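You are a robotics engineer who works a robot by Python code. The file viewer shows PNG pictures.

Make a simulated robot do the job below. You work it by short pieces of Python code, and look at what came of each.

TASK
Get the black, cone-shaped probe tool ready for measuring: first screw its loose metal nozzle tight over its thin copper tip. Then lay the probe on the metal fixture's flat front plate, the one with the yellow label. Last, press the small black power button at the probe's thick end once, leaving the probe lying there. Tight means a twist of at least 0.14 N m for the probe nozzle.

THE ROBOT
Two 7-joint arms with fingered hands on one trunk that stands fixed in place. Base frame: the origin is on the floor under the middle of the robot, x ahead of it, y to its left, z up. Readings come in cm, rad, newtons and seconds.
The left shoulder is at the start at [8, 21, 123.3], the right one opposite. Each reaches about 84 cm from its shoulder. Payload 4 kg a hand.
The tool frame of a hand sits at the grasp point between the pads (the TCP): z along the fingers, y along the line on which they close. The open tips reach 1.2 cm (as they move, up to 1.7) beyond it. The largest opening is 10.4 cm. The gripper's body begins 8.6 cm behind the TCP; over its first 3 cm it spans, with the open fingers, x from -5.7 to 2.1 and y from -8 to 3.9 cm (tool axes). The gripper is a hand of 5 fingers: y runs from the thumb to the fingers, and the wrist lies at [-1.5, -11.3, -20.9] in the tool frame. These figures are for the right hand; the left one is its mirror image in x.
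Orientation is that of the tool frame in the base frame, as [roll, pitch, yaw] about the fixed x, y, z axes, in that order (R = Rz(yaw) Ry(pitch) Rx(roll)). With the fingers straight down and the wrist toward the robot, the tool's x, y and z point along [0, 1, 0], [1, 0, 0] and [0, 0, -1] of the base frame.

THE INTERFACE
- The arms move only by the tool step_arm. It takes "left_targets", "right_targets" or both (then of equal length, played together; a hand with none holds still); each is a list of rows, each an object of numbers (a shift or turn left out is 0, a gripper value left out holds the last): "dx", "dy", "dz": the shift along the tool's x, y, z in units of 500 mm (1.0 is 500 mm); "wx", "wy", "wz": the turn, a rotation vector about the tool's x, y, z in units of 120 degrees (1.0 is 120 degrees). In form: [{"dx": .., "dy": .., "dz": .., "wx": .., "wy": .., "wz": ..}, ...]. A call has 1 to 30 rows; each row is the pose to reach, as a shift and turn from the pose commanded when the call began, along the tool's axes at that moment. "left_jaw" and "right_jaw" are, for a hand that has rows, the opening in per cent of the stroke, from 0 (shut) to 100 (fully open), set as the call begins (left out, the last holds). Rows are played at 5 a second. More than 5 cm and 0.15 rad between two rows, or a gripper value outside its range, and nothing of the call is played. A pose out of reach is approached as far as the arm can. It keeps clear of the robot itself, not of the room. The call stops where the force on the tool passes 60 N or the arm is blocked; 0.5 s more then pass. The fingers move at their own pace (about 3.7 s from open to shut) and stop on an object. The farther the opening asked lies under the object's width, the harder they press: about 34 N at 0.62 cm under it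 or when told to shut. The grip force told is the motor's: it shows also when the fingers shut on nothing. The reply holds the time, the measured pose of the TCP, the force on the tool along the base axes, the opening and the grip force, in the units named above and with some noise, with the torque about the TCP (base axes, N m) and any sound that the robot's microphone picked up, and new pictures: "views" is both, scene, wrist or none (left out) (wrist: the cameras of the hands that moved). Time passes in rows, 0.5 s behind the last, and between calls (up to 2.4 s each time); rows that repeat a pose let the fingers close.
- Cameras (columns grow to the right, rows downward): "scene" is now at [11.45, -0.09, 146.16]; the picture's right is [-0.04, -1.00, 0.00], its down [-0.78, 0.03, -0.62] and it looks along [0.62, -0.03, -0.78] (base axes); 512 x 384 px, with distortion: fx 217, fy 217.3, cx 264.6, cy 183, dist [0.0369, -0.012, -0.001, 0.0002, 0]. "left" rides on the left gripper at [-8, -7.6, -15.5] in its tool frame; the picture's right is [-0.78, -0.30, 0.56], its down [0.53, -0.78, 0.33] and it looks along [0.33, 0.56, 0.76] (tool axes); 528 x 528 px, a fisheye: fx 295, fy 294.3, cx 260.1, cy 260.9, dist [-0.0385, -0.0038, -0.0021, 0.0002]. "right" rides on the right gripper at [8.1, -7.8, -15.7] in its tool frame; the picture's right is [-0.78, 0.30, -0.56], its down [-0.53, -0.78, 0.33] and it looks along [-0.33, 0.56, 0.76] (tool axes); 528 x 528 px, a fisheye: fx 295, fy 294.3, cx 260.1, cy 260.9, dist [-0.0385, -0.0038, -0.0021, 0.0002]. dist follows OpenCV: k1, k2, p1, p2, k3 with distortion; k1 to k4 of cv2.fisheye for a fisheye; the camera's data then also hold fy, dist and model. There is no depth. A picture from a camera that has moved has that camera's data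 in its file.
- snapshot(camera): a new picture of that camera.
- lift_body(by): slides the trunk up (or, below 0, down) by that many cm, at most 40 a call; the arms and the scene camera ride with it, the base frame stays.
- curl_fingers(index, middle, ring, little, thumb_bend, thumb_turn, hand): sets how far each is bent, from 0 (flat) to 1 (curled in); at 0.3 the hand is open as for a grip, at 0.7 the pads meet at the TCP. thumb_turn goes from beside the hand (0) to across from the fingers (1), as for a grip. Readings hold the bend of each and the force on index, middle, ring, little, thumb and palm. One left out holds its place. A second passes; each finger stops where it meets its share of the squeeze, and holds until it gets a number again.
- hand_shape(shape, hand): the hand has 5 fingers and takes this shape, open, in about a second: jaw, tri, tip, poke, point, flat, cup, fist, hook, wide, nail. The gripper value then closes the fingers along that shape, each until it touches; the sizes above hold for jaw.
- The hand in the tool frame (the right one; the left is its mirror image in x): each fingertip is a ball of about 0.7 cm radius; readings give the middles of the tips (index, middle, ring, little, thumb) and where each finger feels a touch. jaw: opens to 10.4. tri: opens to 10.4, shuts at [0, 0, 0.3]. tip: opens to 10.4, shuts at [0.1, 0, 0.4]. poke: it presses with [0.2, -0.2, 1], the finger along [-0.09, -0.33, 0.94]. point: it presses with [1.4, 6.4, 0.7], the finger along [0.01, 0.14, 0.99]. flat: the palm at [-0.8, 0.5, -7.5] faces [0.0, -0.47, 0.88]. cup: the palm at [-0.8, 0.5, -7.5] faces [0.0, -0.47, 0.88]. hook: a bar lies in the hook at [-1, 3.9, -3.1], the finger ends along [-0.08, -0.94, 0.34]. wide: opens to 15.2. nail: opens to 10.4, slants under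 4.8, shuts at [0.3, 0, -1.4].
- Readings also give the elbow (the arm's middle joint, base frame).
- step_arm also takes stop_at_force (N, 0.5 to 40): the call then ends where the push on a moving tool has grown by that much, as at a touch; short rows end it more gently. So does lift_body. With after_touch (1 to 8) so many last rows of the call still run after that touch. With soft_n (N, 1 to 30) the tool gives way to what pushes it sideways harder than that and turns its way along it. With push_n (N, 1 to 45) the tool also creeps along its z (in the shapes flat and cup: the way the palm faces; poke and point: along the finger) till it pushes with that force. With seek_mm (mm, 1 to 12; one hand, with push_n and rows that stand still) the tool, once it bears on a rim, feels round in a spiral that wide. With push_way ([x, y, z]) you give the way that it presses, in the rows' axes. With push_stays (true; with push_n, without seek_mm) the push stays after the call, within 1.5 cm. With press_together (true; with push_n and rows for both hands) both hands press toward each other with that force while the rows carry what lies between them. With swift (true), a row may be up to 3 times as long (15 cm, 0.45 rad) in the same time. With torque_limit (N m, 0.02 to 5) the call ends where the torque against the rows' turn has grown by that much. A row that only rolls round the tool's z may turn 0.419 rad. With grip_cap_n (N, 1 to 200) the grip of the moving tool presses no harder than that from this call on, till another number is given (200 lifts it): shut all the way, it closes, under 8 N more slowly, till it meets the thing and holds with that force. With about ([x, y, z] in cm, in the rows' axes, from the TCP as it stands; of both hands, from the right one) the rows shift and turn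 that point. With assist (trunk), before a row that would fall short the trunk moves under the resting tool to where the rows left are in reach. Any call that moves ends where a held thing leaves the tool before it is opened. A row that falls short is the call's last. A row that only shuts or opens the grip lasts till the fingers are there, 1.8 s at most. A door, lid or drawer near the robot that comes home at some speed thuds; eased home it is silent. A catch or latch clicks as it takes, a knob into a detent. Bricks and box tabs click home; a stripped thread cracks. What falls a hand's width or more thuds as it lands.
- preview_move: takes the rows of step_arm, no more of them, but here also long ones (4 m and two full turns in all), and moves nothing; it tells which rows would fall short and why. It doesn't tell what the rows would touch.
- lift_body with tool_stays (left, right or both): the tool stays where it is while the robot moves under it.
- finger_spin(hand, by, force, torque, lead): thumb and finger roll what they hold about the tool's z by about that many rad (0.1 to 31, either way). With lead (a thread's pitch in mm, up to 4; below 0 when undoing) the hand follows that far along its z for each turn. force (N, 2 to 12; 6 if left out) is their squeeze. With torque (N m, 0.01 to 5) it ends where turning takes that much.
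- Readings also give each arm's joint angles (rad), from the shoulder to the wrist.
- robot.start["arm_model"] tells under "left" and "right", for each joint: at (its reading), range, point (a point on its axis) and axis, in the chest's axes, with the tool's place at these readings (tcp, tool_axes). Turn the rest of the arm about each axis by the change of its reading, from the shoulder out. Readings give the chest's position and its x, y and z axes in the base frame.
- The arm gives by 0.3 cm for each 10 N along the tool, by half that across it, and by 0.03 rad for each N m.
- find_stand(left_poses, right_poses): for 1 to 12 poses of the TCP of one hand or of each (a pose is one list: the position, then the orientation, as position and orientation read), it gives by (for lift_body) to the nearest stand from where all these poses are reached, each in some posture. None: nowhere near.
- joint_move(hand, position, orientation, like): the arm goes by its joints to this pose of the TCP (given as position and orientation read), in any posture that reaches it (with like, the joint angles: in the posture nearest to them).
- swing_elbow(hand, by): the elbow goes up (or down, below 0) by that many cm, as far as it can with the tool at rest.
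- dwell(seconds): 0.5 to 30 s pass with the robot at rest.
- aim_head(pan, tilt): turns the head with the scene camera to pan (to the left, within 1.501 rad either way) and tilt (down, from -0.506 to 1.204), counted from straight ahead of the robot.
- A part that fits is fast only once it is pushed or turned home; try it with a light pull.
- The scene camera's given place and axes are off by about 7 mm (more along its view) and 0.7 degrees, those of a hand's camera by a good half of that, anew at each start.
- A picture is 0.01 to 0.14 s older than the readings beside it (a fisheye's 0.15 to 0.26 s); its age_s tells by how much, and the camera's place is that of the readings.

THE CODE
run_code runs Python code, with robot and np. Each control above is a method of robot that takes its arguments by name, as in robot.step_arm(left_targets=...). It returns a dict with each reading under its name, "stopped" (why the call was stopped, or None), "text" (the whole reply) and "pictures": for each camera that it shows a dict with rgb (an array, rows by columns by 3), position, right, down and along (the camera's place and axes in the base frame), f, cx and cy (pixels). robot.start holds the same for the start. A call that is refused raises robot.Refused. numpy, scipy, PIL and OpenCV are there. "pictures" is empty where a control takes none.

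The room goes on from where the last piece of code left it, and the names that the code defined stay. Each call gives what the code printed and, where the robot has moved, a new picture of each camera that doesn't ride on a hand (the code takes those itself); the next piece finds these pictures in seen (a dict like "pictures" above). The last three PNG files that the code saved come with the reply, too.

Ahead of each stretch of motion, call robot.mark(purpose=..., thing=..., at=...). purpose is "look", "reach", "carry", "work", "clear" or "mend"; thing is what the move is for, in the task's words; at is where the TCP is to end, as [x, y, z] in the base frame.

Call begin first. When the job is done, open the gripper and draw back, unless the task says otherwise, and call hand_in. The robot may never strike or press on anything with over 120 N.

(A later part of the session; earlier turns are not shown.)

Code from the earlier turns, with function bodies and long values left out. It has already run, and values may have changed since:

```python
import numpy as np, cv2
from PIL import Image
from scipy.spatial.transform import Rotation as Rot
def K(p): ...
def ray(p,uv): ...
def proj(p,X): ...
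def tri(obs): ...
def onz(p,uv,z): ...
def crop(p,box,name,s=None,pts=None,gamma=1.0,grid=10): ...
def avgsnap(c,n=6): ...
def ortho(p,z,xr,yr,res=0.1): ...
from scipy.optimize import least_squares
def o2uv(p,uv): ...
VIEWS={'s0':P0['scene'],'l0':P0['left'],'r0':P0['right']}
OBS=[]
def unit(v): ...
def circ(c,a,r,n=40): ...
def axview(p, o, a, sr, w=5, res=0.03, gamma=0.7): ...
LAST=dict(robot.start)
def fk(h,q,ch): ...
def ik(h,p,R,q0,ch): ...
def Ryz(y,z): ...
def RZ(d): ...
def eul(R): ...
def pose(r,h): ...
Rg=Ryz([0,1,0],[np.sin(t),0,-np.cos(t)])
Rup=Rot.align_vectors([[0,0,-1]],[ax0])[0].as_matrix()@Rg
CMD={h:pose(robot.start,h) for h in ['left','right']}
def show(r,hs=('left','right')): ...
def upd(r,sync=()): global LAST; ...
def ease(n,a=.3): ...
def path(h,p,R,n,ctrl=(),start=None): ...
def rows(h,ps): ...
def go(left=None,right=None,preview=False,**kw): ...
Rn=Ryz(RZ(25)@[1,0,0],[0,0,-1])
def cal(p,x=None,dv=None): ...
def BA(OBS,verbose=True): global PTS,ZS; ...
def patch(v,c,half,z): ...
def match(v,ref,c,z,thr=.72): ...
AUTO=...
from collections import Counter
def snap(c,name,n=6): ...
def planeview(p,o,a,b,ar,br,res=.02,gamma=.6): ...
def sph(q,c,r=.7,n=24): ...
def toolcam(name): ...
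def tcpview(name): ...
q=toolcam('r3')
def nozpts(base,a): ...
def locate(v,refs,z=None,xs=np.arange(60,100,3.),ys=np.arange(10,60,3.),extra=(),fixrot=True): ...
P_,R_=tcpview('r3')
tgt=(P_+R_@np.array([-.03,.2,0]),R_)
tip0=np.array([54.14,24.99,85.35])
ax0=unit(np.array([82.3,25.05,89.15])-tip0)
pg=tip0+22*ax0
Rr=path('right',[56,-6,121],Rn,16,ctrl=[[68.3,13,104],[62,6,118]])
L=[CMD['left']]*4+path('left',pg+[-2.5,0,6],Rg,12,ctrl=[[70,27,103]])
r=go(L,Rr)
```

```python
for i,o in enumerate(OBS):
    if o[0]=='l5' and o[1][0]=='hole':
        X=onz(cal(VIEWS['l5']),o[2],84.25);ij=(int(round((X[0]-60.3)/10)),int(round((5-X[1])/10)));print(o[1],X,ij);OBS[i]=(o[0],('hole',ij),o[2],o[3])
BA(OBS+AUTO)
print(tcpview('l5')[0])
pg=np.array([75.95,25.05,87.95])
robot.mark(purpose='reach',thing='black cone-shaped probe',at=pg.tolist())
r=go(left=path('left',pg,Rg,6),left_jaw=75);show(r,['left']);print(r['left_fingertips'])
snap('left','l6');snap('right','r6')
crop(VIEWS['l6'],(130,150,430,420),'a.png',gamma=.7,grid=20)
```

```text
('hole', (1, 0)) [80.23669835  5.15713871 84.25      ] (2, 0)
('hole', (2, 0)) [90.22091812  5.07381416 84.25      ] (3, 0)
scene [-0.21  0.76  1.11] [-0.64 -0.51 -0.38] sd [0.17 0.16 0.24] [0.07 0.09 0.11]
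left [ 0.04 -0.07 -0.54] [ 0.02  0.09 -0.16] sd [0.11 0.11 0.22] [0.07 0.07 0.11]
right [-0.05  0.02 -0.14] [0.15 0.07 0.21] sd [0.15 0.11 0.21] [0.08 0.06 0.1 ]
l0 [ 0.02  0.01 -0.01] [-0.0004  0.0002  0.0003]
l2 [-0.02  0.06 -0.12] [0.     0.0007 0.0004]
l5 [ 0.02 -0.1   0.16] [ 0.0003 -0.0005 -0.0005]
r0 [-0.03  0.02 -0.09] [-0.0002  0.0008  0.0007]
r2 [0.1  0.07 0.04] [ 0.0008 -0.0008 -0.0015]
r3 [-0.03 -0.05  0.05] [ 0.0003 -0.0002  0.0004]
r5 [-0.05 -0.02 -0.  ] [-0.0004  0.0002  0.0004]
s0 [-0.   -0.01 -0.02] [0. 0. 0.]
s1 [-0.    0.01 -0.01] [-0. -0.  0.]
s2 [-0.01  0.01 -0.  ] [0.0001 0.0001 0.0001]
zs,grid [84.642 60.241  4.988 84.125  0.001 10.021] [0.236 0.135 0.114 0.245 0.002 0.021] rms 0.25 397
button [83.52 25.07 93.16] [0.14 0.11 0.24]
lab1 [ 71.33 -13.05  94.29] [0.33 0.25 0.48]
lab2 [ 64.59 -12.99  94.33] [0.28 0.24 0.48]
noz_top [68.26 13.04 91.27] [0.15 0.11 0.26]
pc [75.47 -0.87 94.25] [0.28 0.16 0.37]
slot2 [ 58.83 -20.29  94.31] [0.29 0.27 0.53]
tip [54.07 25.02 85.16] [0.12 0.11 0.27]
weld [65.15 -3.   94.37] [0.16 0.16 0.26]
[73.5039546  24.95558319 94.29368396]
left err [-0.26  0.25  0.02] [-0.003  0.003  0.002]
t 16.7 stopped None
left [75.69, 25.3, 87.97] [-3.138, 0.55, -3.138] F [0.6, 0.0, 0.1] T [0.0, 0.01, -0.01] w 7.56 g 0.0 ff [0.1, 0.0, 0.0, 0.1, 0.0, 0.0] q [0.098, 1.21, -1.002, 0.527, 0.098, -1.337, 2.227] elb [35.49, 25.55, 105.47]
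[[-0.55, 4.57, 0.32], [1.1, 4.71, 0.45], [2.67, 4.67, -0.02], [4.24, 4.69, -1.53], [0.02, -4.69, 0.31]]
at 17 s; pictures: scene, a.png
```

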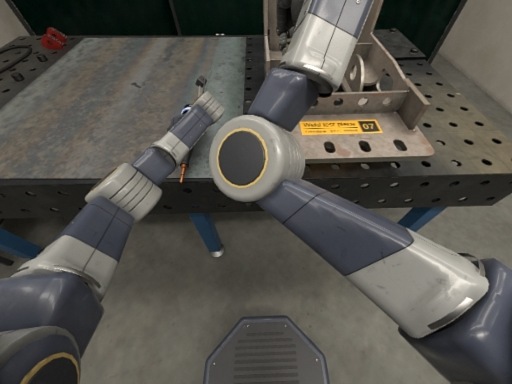

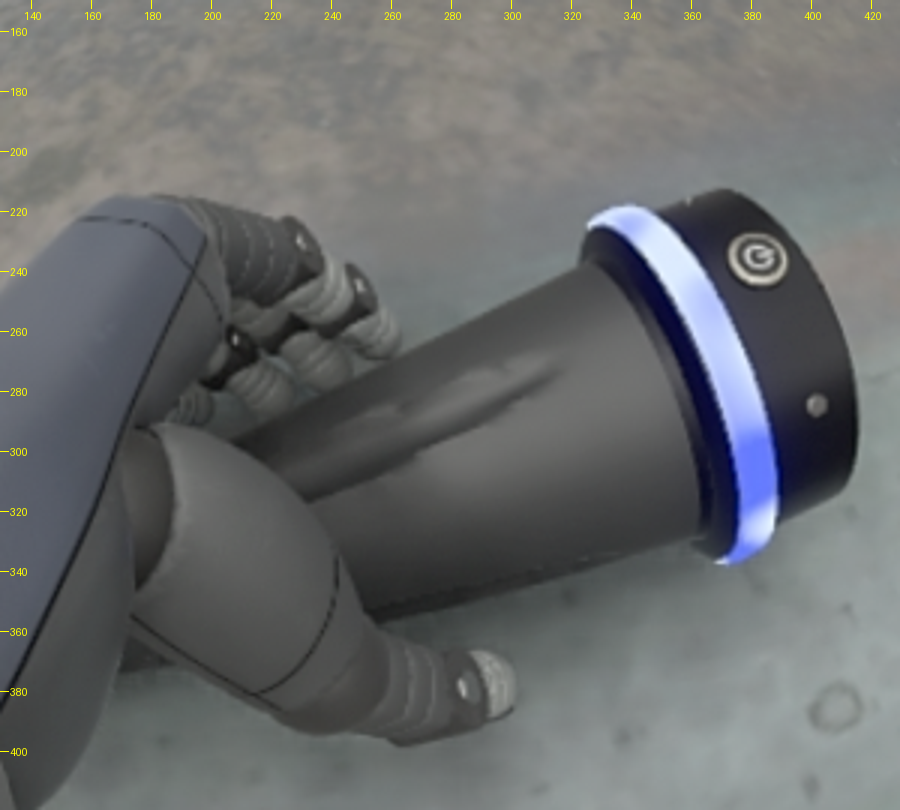

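```python
locate('l6',['l5','l0']);print(tcpview('l6')[0])
r=go(left=[CMD['left']]*6,left_jaw=0);print(r['text'])
snap('left','l7');snap('right','r7')
crop(VIEWS['l7'],(130,150,430,420),'a.png',gamma=.7,grid=20)
crop(VIEWS['r7'],(30,100,230,250),'b.png',gamma=.7,grid=20,pts=proj(cal(VIEWS['r7']),[PTS[('free','button')],PTS[('free','tip')]]))
```

```text
l6 210 dv [ 0.07  -0.054  0.024  0.003  0.    -0.   ] med 0.14
[75.86606289 25.00137088 87.93569192]
left err [-0.09  0.15 -0.01] [-0.003  0.001  0.001]
time_s: 20.5
left_position: [75.86, 25.2, 87.94]
left_orientation: [-3.138, 0.552, -3.139]
left_contact_force: [0.3, 0.1, 0.7]
left_mean force: [-0.27, -0.26, 0.04]
left_wrist_torque: [0.01, -0.05, -0.01]
left_width: 3.43
left_gripper_force: 34.0
left_shape: jaw
left_bend: [0.53, 0.57, 0.61, 0.62, 0.55, 1.0]
left_finger forces: [18.4, 11.8, 3.0, 0.7, 32.4, 0.1]
left_fingertips: [[-0.49, 2.92, 0.4], [1.12, 2.26, 0.37], [2.73, 1.87, 0.01], [4.27, 2.07, -1.34], [-0.09, -2.96, 0.33]]
left_touch: [[-0.65, 2.49, 0.31], [0.86, 2.04, 0.19], [2.52, 1.57, -0.23], [4.13, 1.74, -1.74], [-0.08, -2.6, 0.09]]
left_joint angles: [0.098, 1.21, -1.002, 0.525, 0.096, -1.333, 2.229]
left_elbow: [35.49, 25.55, 105.47]
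right_position: [56.17, -6.11, 120.84]
right_orientation: [-3.14, 0.0, 2.006]
right_contact_force: [0.3, -0.4, -1.6]
right_mean force: [0.15, -0.09, -0.66]
right_wrist_torque: [-0.01, 0.03, -0.01]
right_width: 2.05
right_gripper_force: 7.1
right_shape: tip
right_bend: [0.62, 1.0, 1.0, 1.0, 0.63, 1.0]
right_finger forces: [7.3, 0.1, 0.0, 0.0, 7.2, 0.0]
right_fingertips: [[0.06, 1.68, 0.31], [-0.88, -0.3, -5.88], [-2.4, -0.51, -6.68], [-3.75, -0.56, -7.08], [0.09, -1.93, 0.3]]
right_touch: [[-0.05, 1.32, 0.47], -, -, -, [0.19, -1.38, 0.32]]
right_joint angles: [-0.738, 1.724, 0.784, 1.262, -0.913, -1.911, -0.667]
right_elbow: [29.3, 0.2, 120.32]
left joints allow a turn about the tool's z of: [2.967, -0.349]
trunk travel left (down, up): [-54.8, 29.2]
chest position: [0.48, 0.01, 117.12]
chest axes: [[1.0, 0.0, -0.0041], [0.0, 1.0, -0.0008], [0.0041, 0.0008, 1.0]]
head pan, tilt: [-0.04, 0.899]
at 20 s; pictures: scene, a.png, b.png
```

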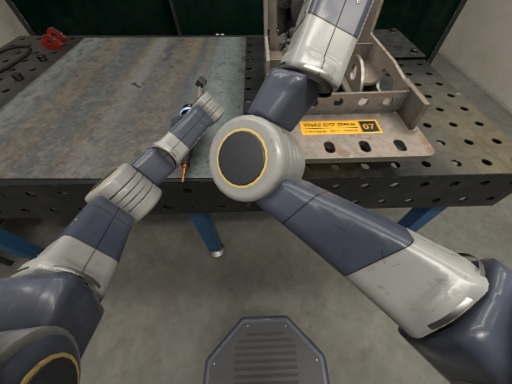

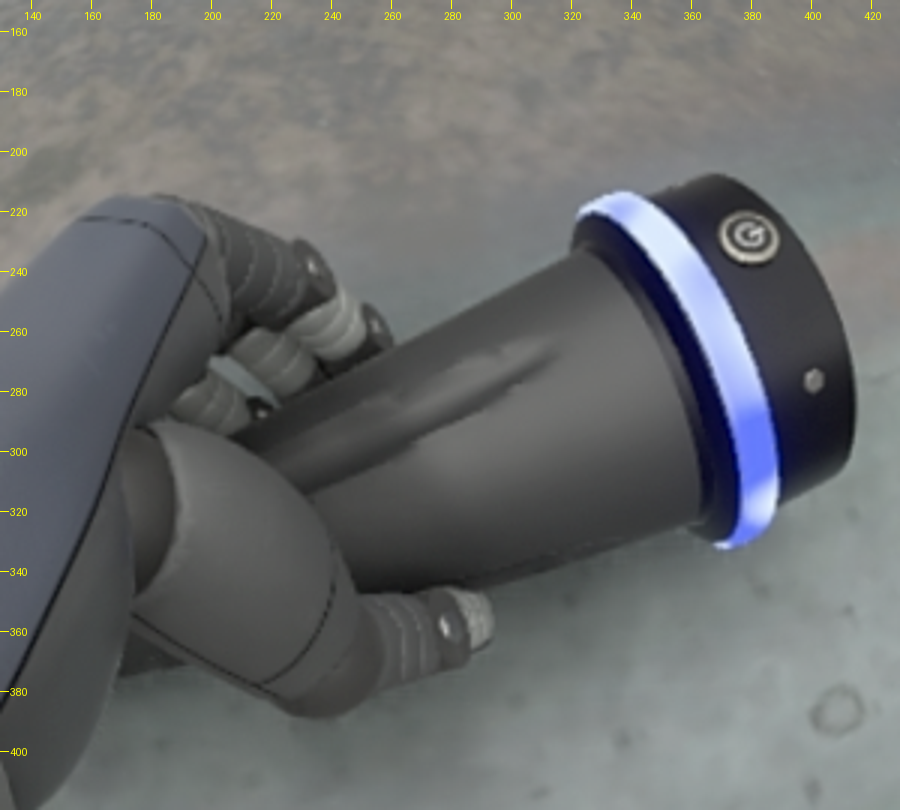

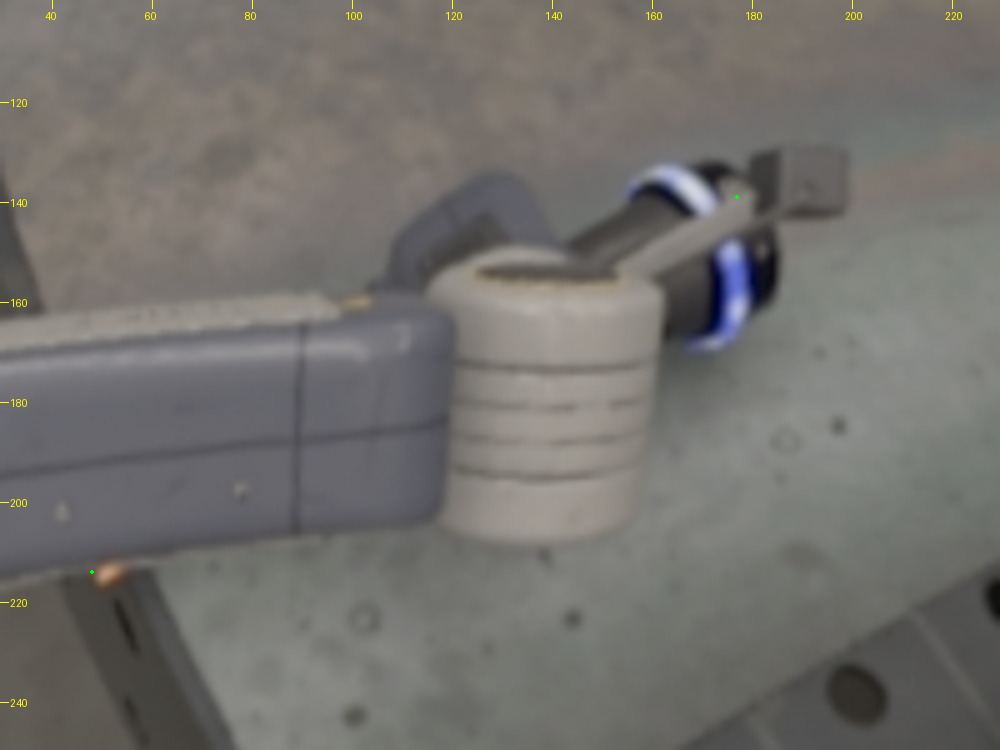

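```python
Pl,Rl=tcpview('l6')
tipT=Rl.T@(np.array([54.1,24.65,85.25])-Pl); axT=Rl.T@unit(np.array([82.3,25.3,89.0])-np.array([54.1,24.65,85.25]))
print(tipT,axT)
def upright(yaw,axT):
    R=RZ(yaw)@Rup
    return Rot.align_vectors([[0,0,-1]],[R@axT])[0].as_matrix()@R
Rw=upright(-168,axT)
foot=np.array([61.3,12.8,84.65])
pw=foot+[0,0,2.0]-Rw@(tipT+31.5*axT);print(pw)
ch=np.array(LAST['chest position'])
L=path('left',CMD['left'][0]+[-1,0,5],None,5)
L2=path('left',pw,Rw,22,ctrl=[[72,24,101],[62,14,103]],start=L[-1])
qq=np.array(LAST['left_joint angles'])
for p,R in (L+L2)[::2]+L2[-1:]:
    qq,e=ik('left',p,R,qq,ch);J=fk('left',qq,ch)[2]
    print(p.round(0),'tip',(p+R@tipT).round(0),'ringlow',circ(p+R@(tipT+31*axT),R@axT,4.2)[:,2].min().round(1),'cam',(p+R@[-8,-7.6,-15.5]).round(0),'wr',J[5].round(0),'el',J[3].round(0),qq.round(1),round(e,1))
print(fk('right',LAST['right_joint angles'],ch)[2].round(0))
print(go(L+L2,preview=True))
```

```text
[19.94765751 -0.3120256  -9.11545369] [-0.91322156  0.02102053  0.40692077]
[61.47161091 12.98910302 96.21754264]
[76. 25. 88.] tip [54. 25. 86.] ringlow 85.7 cam [ 75.  17. 106.] wr [ 64.  14. 105.] el [ 36.  25. 106.] [ 0.1  1.2 -1.   0.5  0.1 -1.3  2.2] 0.0
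[75. 25. 91.] tip [54. 25. 88.] ringlow 88.4 cam [ 74.  17. 109.] wr [ 63.  14. 108.] el [ 36.  26. 106.] [ 0.1  1.2 -1.   0.6  0.1 -1.4  2.2] 0.0
[75. 25. 93.] tip [53. 25. 90.] ringlow 90.2 cam [ 74.  17. 110.] wr [ 63.  14. 110.] el [ 36.  27. 107.] [ 0.1  1.2 -1.   0.7  0.1 -1.5  2.2] 0.0
[75. 25. 93.] tip [53. 26. 91.] ringlow 90.6 cam [ 73.  17. 110.] wr [ 62.  13. 110.] el [ 36.  27. 107.] [ 0.2  1.2 -1.   0.7  0.1 -1.5  2.1] 0.0
[74. 25. 95.] tip [53. 28. 93.] ringlow 91.7 cam [ 72.  14. 111.] wr [ 60.  12. 110.] el [ 35.  28. 106.] [ 0.2  1.2 -1.1  0.8  0.1 -1.5  2. ] 0.0
[73. 24. 97.] tip [52. 32. 96.] ringlow 92.9 cam [ 69.  11. 110.] wr [ 57.  11. 109.] el [ 34.  31. 106.] [ 0.3  1.2 -1.2  1.  -0.  -1.5  1.9] 0.0
[71. 22. 99.] tip [ 53.  34. 102.] ringlow 93.3 cam [ 63.   7. 108.] wr [ 52.  11. 108.] el [ 33.  34. 106.] [ 0.4  1.2 -1.4  1.3 -0.1 -1.5  1.7] 0.0
[ 68.  20. 100.] tip [ 54.  35. 108.] ringlow 92.9 cam [ 57.   6. 105.] wr [ 48.  11. 107.] el [ 32.  37. 108.] [ 0.5  1.3 -1.6  1.5 -0.1 -1.4  1.5] 0.0
[ 66.  18. 100.] tip [ 56.  33. 113.] ringlow 91.8 cam [ 52.   6. 102.] wr [ 44.  13. 107.] el [ 31.  40. 111.] [ 0.6  1.3 -1.8  1.6 -0.2 -1.3  1.3] 0.0
[ 64.  16. 100.] tip [ 58.  28. 117.] ringlow 90.5 cam [47.  8. 99.] wr [ 41.  15. 106.] el [ 30.  41. 115.] [ 0.7  1.5 -1.9  1.8 -0.2 -1.1  1.2] 0.0
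[63. 14. 99.] tip [ 60.  22. 119.] ringlow 89.1 cam [44. 11. 97.] wr [ 40.  17. 106.] el [ 29.  42. 119.] [ 0.7  1.6 -2.   1.8 -0.2 -0.9  1.1] 0.0
[62. 13. 98.] tip [ 61.  17. 119.] ringlow 88.0 cam [43. 14. 96.] wr [ 40.  19. 106.] el [ 29.  42. 122.] [ 0.7  1.7 -2.1  1.8 -0.3 -0.7  1. ] 0.0
[62. 13. 97.] tip [ 61.  14. 119.] ringlow 87.4 cam [43. 16. 96.] wr [ 41.  20. 106.] el [ 29.  41. 124.] [ 0.7  1.8 -2.2  1.8 -0.3 -0.6  0.9] 0.0
[61. 13. 96.] tip [ 61.  13. 118.] ringlow 87.2 cam [43. 17. 95.] wr [ 41.  20. 106.] el [ 29.  41. 124.] [ 0.7  1.8 -2.2  1.8 -0.3 -0.5  0.9] 0.0
[61. 13. 96.] tip [ 61.  13. 118.] ringlow 87.2 cam [43. 17. 95.] wr [ 41.  20. 106.] el [ 29.  41. 124.] [ 0.7  1.8 -2.2  1.8 -0.3 -0.5  0.9] 0.0
[[  8. -21. 124.]
 [  8. -21. 117.]
 [ 15. -15. 119.]
 [ 29.  -0. 120.]
 [ 34.  -5. 127.]
 [ 46. -13. 142.]
 [ 50. -11. 136.]]
every row is in reach
left fingertips at the last pose, as now bent (base frame): [[62.1, 10.3, 95.6], [62.6, 11.0, 97.1], [62.9, 11.4, 98.8], [62.3, 11.1, 100.6], [60.9, 16.1, 96.2]]
at 20 s; pictures: scene
```

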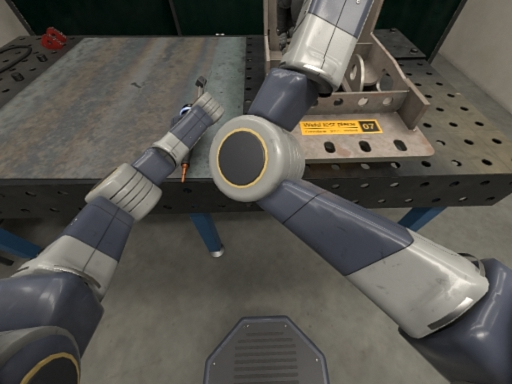

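```python
robot.mark(purpose='carry',thing='black cone-shaped probe, tip up for screwing',at=[61.5,13.0,94.3])
r=go(L);show(r,['left']);print(r['left_fingertips'])
snap('left','l8');snap('right','r8')
crop(VIEWS['l8'],(130,150,430,420),'a.png',gamma=.7,grid=20)
p,R=CMD['left']
crop(VIEWS['r8'],(30,100,230,250),'b.png',gamma=.7,grid=20,pts=proj(cal(VIEWS['r8']),[p+R@tipT]))
```

```text
left err [-0.2   0.08  0.08] [-0.004  0.005  0.003]
t 22.4 stopped None
left [74.75, 25.13, 93.03] [-3.137, 0.548, -3.136] F [0.2, 0.4, -6.2] T [-0.01, 0.09, -0.01] w 3.29 g 34.2 ff [20.5, 10.5, 1.8, 0.0, 31.7, 0.1] q [0.164, 1.248, -1.014, 0.702, 0.134, -1.485, 2.182] elb [35.32, 27.28, 107.0]
[[-0.49, 2.92, 0.4], [1.11, 2.25, 0.42], [2.75, 1.66, -0.04], [4.26, 1.87, -1.37], [0.11, -3.01, 0.33]]
at 22 s; pictures: scene, a.png, b.png
```

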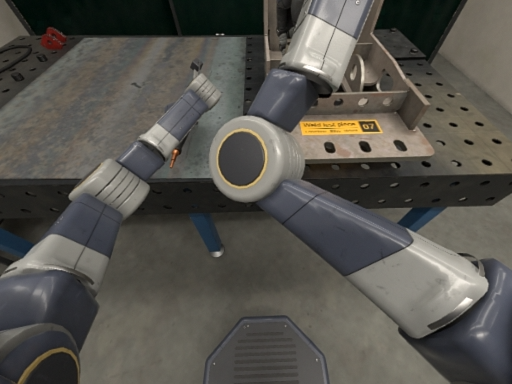

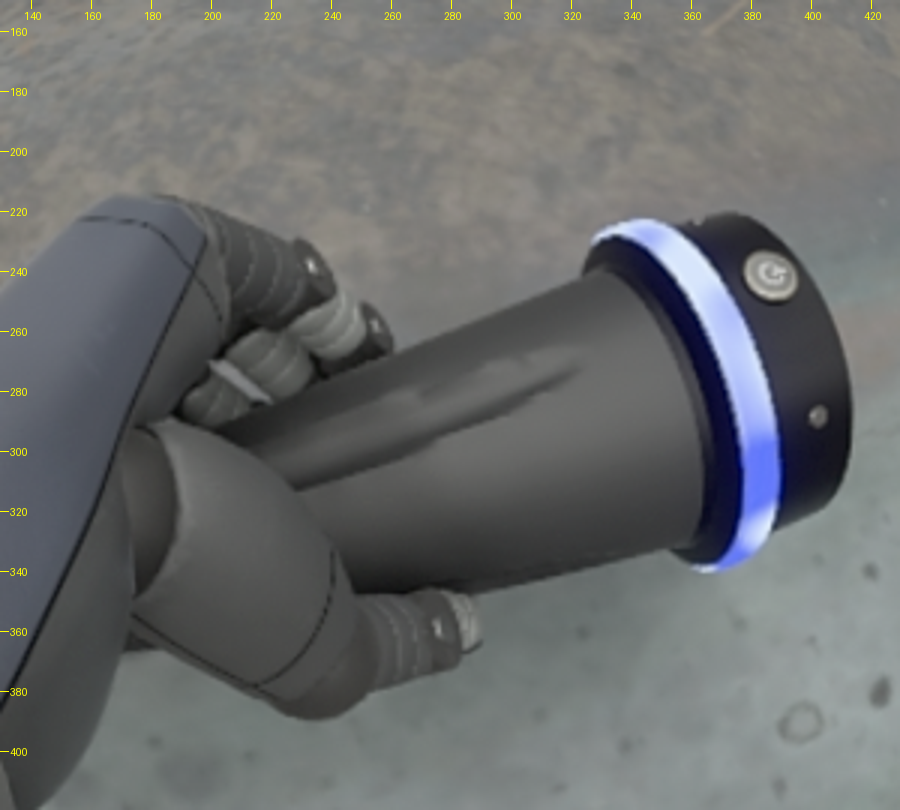

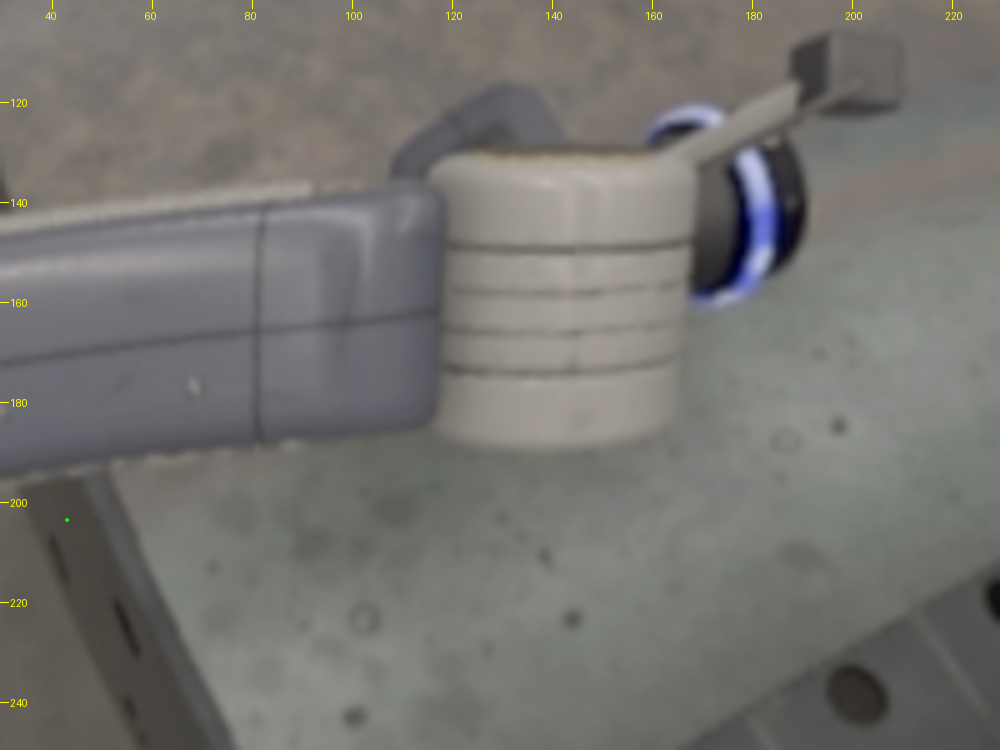

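```python
snap('scene','s8')
crop(VIEWS['s8'],(155,110,225,180),'a.png',gamma=.7)
crop(VIEWS['l8'],(310,200,430,350),'b.png',gamma=.6)
tip0=PTS[('free','tip')].copy();ax0=unit(np.array([82.3,25.05,88.92])-tip0)
Image.fromarray(np.vstack([axview(cal(VIEWS[c]),tip0,ax0,(16,36),5,res=.025) for c in ['l2','l5','l6']])).save('c.png')
scr,e=tri([(cal(VIEWS[v]),uv) for v,uv in {'l5':(397.2,314.5),'r2':(265.7,175.8),'l6':(401.8,284.6),'l0':(353.4,163.9)}.items()]);print(scr,e)
up0=unit(np.cross(ax0,[0,1,0]));Rp0=np.stack([ax0,np.cross(up0,ax0),up0],1)
print(Rp0.T@(scr-tip0),Rp0.T@(PTS[('free','button')]-tip0))
```

```text
[83.74445491 22.29986155 91.83415165] [0.02, 0.05, 0.03, 0.04]
[30.29269491 -2.7517924   2.69777434] [30.24252396  0.01773203  4.03887292]
at 22 s; pictures: a.png, b.png, c.png
```

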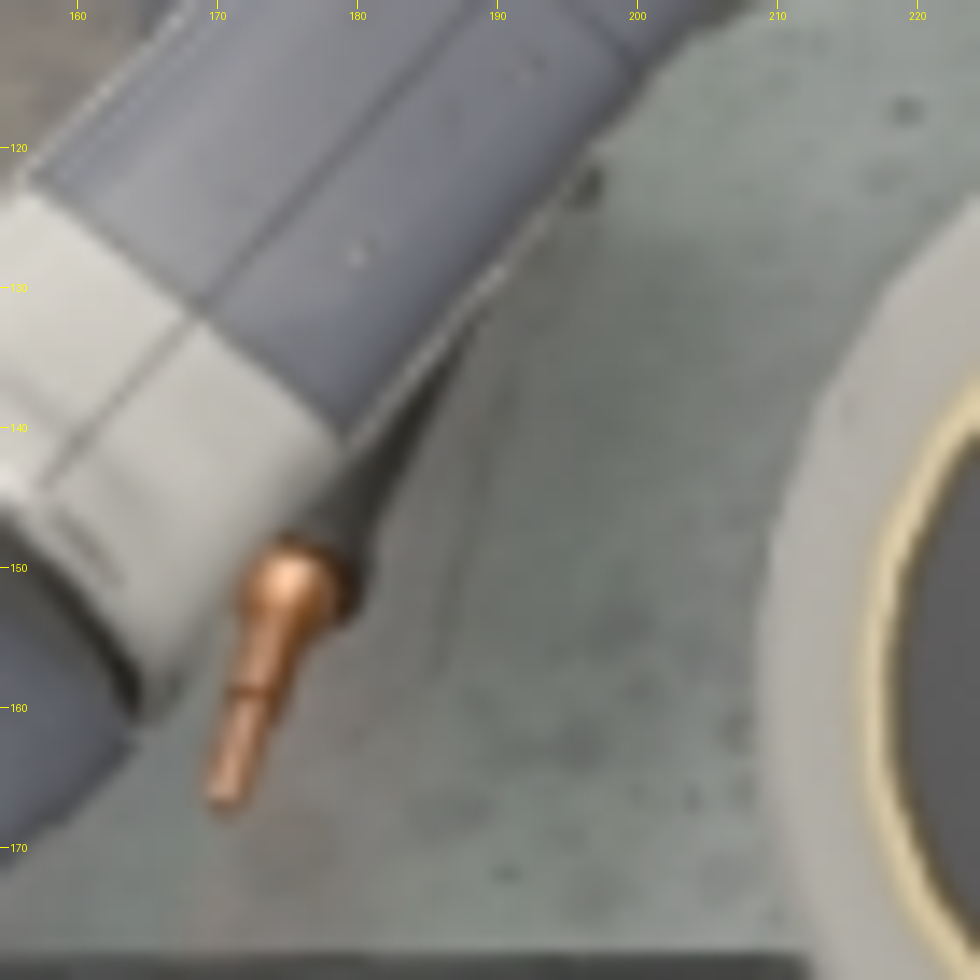

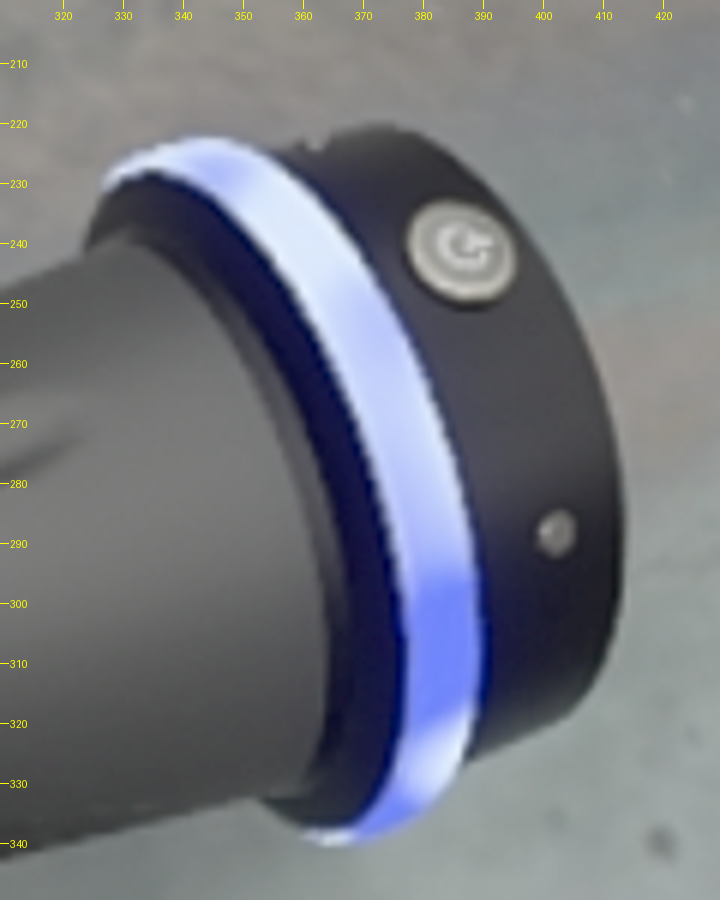

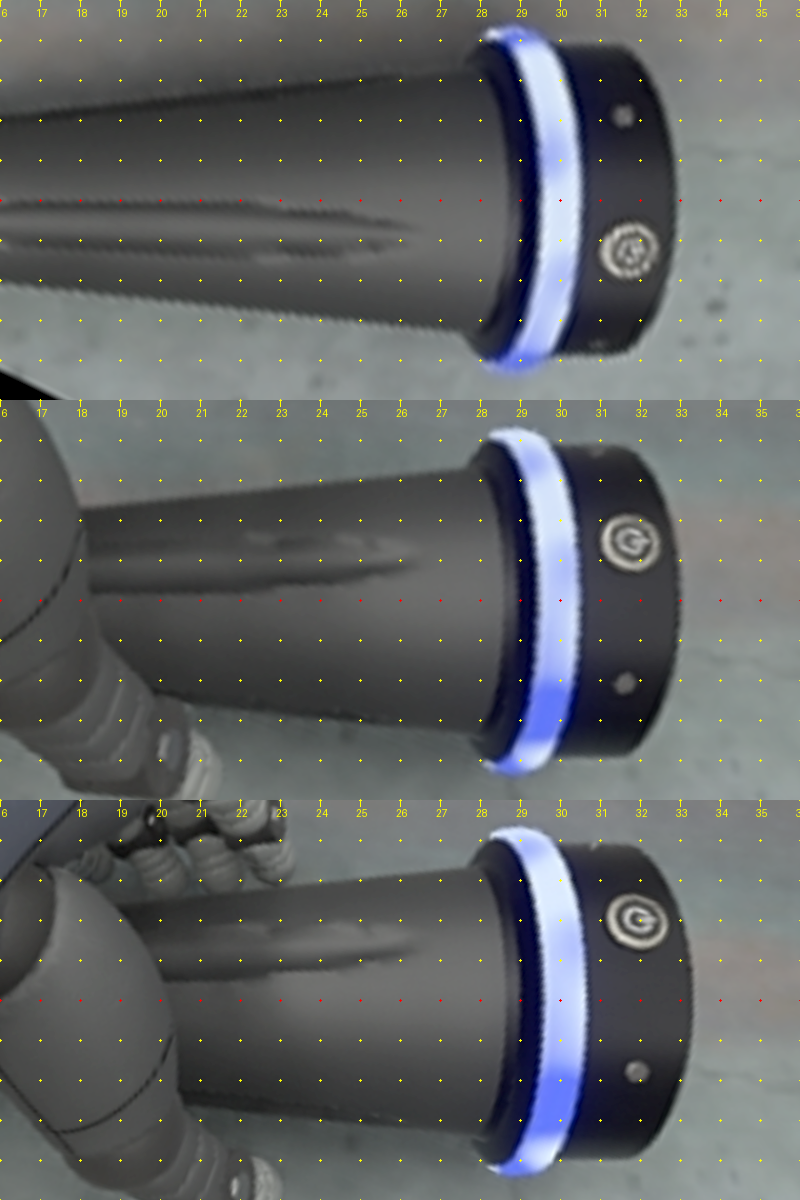

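```python
from scipy.ndimage import map_coordinates,gaussian_filter
SH=dict(c1s=28.15,c1r=4.1,c2s=28.95,c2r=4.1,c3s=31.35,c3r=3.8,r8=1.15,r27=3.19,rcap=3.83)
KP={'tip':np.zeros(3),'button':np.array([30.24,0,4.04]),'screw':np.array([30.29,-2.75,2.70])}
def frame_cam(cam,o,a):
    w=cam['position']-o;w=w-a*(w@a);d=np.linalg.norm(w);w/=d;return w,np.cross(a,w),d
def feat(cam,o,a,f,sh):
    w,n,d=frame_cam(cam,o,a)
    if f[0]=='c':
        s,r=(sh[f[1]+'s'],sh[f[1]+'r']) if isinstance(f[1],str) else f[1]
        t=np.radians(f[2]);g=lambda t:o+s*a+r*(np.outer(np.cos(t),w)+np.outer(np.sin(t),n))
        return g(t),g(t+.02)
    rf={'cone':lambda s:sh['r8']+(s-8)*(sh['r27']-sh['r8'])/19,'cap':lambda s:sh['rcap']+0*s}[f[1]] if isinstance(f[1],str) else (lambda s:f[1]+0*s)
    def g(s):
        r=rf(s);k=(rf(s+1)-r);sc=(cam['position']-o)@a;c=(r+k*(sc-s))/d
        return o+np.outer(s,a)+np.outer(r*c,w)+f[3]*np.outer(r*np.sqrt(1-c*c),n)
    return g(f[2]),g(f[2]+.1)
def search(cam,X,X2,rng):
    u=proj(cam,X);t=proj(cam,X2)-u;t/=np.linalg.norm(t,axis=1)[:,None];n=np.stack([-t[:,1],t[:,0]],1)
    ks=np.arange(-rng,rng+.01,.2);im=(cam['rgb']/255.)
    G=0
    for c in range(3):
        pr=0
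        for off in (-1,0,1):
            pts=u[:,None]+ks[None,:,None]*n[:,None]+off*t[:,None]
            pr=pr+map_coordinates(im[...,c],[pts[...,1],pts[...,0]],order=1,mode='nearest')/3
        G=G+gaussian_filter(pr,(0,3),order=(0,1),mode='nearest')**2
    G=np.sqrt(G)*5*255;j=G.argmax(1);ok=(j>0)&(j<len(ks)-1)&(G.max(1)>4)
    return u+ks[j][:,None]*n,n,ok
ang=np.arange(-60,61,8.)
def headF(lo1=22,lo2=23): return [('c','c1',ang),('c','c2',ang),('c','c3',ang),('l','cone',np.arange(lo1,27.2,.4),-1),('l','cone',np.arange(lo2,27.2,.4),1),('l','cap',np.arange(29.8,31,.3),-1),('l','cap',np.arange(29.8,31,.3),1)]
def fitprobe(o,R,edges,kps,shape=False,rngs=(6,4,2.5,2),prior=None):
    global SH
    names=list(SH)
    for rng in rngs:
        M=[(cam,f,*search(cam,*feat(cam,o,R[:,0],f,SH),rng)) for cam,fs in edges for f in fs] if rng else []
        def un(x):
            R2=Rot.from_rotvec(x[3:6]).as_matrix()@R;o2=o+R@[22,0,0]+x[:3]-R2@[22,0,0]
            return o2,R2,({k:SH[k]+x[6+i] for i,k in enumerate(names)} if shape else SH)
        def res(x):
            o2,R2,sh=un(x);r=[x[:3]/5,x[3:6]/1,x[6:]/.5]
            for cam,f,u,n,ok in M: r.append((((proj(cam,feat(cam,o2,R2[:,0],f,sh)[0])-u)*n).sum(1)/.5)[ok])
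            for cam,k,uv,sg in kps: r.append((proj(cam,o2+R2@(KP[k] if isinstance(k,str) else np.array(k)))[0]-uv)/sg)
            if prior is not None: r.append(prior(o2,R2))
            return np.concatenate(r)
        s=least_squares(res,np.zeros(6+(len(names) if shape else 0)),loss='soft_l1' if rng else 'linear');o,R,SH=un(s.x)
    print('fit n',len(s.fun),'med',np.median(abs(s.fun[6:])).round(2),'kp',[(proj(c,o+R@(KP[k] if isinstance(k,str) else np.array(k)))[0]-uv).round(1).tolist() for c,k,uv,_ in kps])
    return o,R
def featpts(cam,o,R,fs): return proj(cam,np.vstack([feat(cam,o,R[:,0],f,SH)[0] for f in fs]))
cv={v:cal(VIEWS[v]) for v in ['l2','l5','l6','r2','l0']}
kps=[(cal(VIEWS[o[0]]),o[1][1],o[2],.5) for o in OBS if o[1] in(('free','tip'),('free','button'))]
o0,R0=fitprobe(tip0,Rp0,[(cv['l2'],headF(10,10)),(cv['r2'],headF(9,9)),(cv['l5'],headF(21,21)),(cv['l6'],headF(23.5,23.5))],kps,shape=True,rngs=(3,2,2))
print(o0,R0[:,0],{k:round(v,2) for k,v in SH.items()})
KP['button']=R0.T@(PTS[('free','button')]-o0);KP['screw']=R0.T@(scr-o0);print(KP)
locate('l8',['l5','l0']);c8=cal(VIEWS['l8']);P8,R8=tcpview('l8')
kps=[(c8,'button',(386.7,240.8),.5),(c8,'screw',(402.2,288.3),.5),(cal(VIEWS['s8']),'tip',(170.4,166.6),.5)]
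o,R=fitprobe(o0+[-1,0,5],R0,[],kps,rngs=(0,),prior=lambda o,R:(o+R@[22,0,0]-P8-[0,0,.2])/.2)
o,R=fitprobe(o,R,[(c8,headF(23.5,23.5))],kps)
print('tip',o,'axis',R[:,0],'tool',R8.T@(o-P8),R8.T@R[:,0],R8.T@(o+22*R[:,0]-P8),'ring low',circ(o+28.5*R[:,0],R[:,0],4.25)[:,2].min())
crop(VIEWS['l8'],(230,190,430,370),'a.png',gamma=.6,pts=featpts(c8,o,R,headF(23.5,23.5)))
```

```text
fit n 489 med 0.34 kp [[0.2, 0.0], [-0.5, -0.0], [0.2, -0.1], [0.1, 0.0], [-0.2, 0.3], [-0.0, 0.0], [0.1, 0.0], [-0.1, -0.1], [0.1, -0.2], [-0.2, 0.3]]
[54.09129136 25.0473047  85.11594347] [ 0.99120285 -0.00020424  0.13235134] {'c1s': np.float64(28.23), 'c1r': np.float64(3.99), 'c2s': np.float64(28.97), 'c2r': np.float64(4.25), 'c3s': np.float64(31.32), 'c3r': np.float64(3.76), 'r8': np.float64(1.23), 'r27': np.float64(3.25), 'rcap': np.float64(3.87)}
{'tip': array([0., 0., 0.]), 'button': array([30.22908612, -0.00850368,  4.07567099]), 'screw': array([30.2820251 , -2.76577801,  2.70966811])}
l8 199 dv [ 0.031  0.024  0.19   0.001  0.001 -0.002] med 0.12
fit n 15 med 0.18 kp [[-0.1, 0.1], [0.1, -0.1], [0.0, 0.1]]
fit n 88 med 0.36 kp [[0.1, 0.0], [0.2, -0.1], [-0.7, 0.7]]
tip [52.87964921 25.19939075 93.53853643] axis [ 0.99992737 -0.00214817 -0.01185942] tool [ 18.40270576   0.22978037 -11.87342269] [-0.84684117 -0.00327661  0.53183577] [-0.22780006  0.15769489 -0.17303566] ring low 88.96331388142706
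at 22 s; pictures: a.png
```

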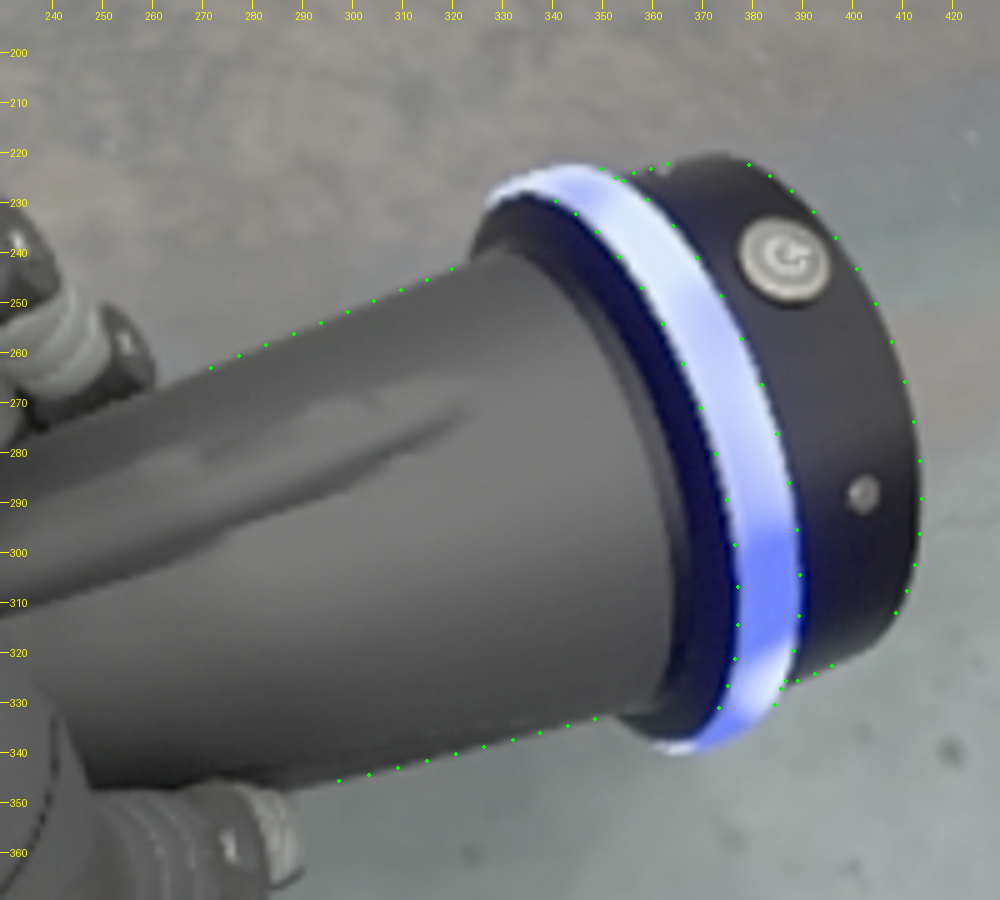

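```python
tipT=R8.T@(o-P8);RpT=R8.T@R;axT=RpT[:,0]
Rw=upright(-168,axT);pw=foot+[0,0,2.5]-Rw@(tipT+31.5*axT);print(pw)
L2=path('left',pw,Rw,20,ctrl=[[72,24,101],[62,14,103]])
print(go(L2,preview=True))
robot.mark(purpose='carry',thing='black cone-shaped probe, tip up for screwing',at=[61.5,13.0,94.3])
r=go(L2);show(r);print(r['left_fingertips'])
for c,n in [('scene','s9'),('left','l9'),('right','r9')]: snap(c,n)
crop(VIEWS['l9'],(130,150,430,420),'a.png',gamma=.7,grid=20)
crop(VIEWS['r9'],(0,0,528,528),'b.png',s=2,gamma=.8,grid=50,pts=proj(cal(VIEWS['r9']),[pw+Rw@tipT]))
crop(VIEWS['s9'],(160,40,260,160),'c.png',gamma=.7,pts=proj(cal(VIEWS['s9']),[pw+Rw@tipT]))
```

```text
[61.52869279 13.01054197 96.75036721]
every row is in reach
left fingertips at the last pose, as now bent (base frame): [[62.1, 10.3, 96.2], [62.8, 11.1, 97.7], [63.2, 11.8, 99.2], [62.9, 11.5, 101.1], [61.1, 16.1, 96.8]]
Traceback (most recent call last):
  File "code26", line 7, in <module>
    r=go(L2);show(r);print(r['left_fingertips'])
  File "code8", line 30, in go
    r=robot.step_arm(**a,**kw);upd(r)
Refused: row 5 steps farther than a row can; nothing moved
at 22 s; pictures: scene
```

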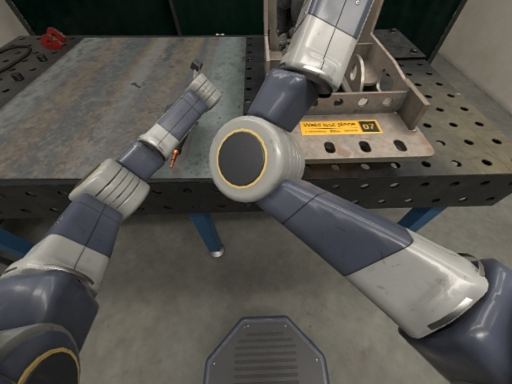

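```python
L2=path('left',pw,Rw,30,ctrl=[[72,24,101],[62,14,103]])
print(max(Rot.from_matrix(a[1].T@b[1]).magnitude() for a,b in zip(L2,L2[1:])),[(p+R@tipT).round(0).tolist() for p,R in L2[::5]])
assert min((p+R@tipT)[1] for p,R in L2)>10
r=go(L2);show(r);print(r['left_fingertips'])
for c,n in [('scene','s9'),('left','l9'),('right','r9')]: snap(c,n)
crop(VIEWS['l9'],(130,150,430,420),'a.png',gamma=.7,grid=20)
crop(VIEWS['r9'],(0,0,528,528),'b.png',s=2,gamma=.8,grid=50,pts=proj(cal(VIEWS['r9']),[pw+Rw@tipT]))
crop(VIEWS['s9'],(160,40,260,160),'c.png',gamma=.7,pts=proj(cal(VIEWS['s9']),[pw+Rw@tipT]))
```

```text
0.1423714513533146 [[53.0, 25.0, 93.0], [53.0, 29.0, 96.0], [53.0, 34.0, 105.0], [56.0, 32.0, 114.0], [60.0, 23.0, 119.0], [61.0, 15.0, 119.0]]
left err [-0.15  0.17  0.14] [-0.007  0.004  0.   ]
t 28.9 stopped None
left [61.38, 13.18, 96.89] [3.125, -1.005, 0.225] F [-0.2, -0.4, -5.3] T [0.03, -0.26, 0.01] w 1.96 g 34.0 ff [25.1, 0.0, 0.1, 9.9, 32.8, 0.0] q [0.766, 1.775, -2.059, 1.766, 0.005, -0.361, 0.674] elb [27.91, 42.44, 124.54]
right [56.16, -6.09, 120.84] [-3.14, 0.002, 2.006] F [-0.1, 0.3, -1.9] T [0.01, 0.01, 0.01] w 2.04 g 7.5 ff [7.3, 0.0, 0.0, 0.0, 7.3, 0.0] q [-0.738, 1.721, 0.785, 1.264, -0.911, -1.911, -0.668] elb [29.22, 0.24, 120.41]
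[[-0.64, 1.14, 0.06], [1.04, 0.33, -0.04], [2.66, 0.74, -0.18], [4.13, 1.06, -1.46], [-0.24, -0.9, -0.21]]
at 29 s; pictures: scene, a.png, b.png, c.png
```

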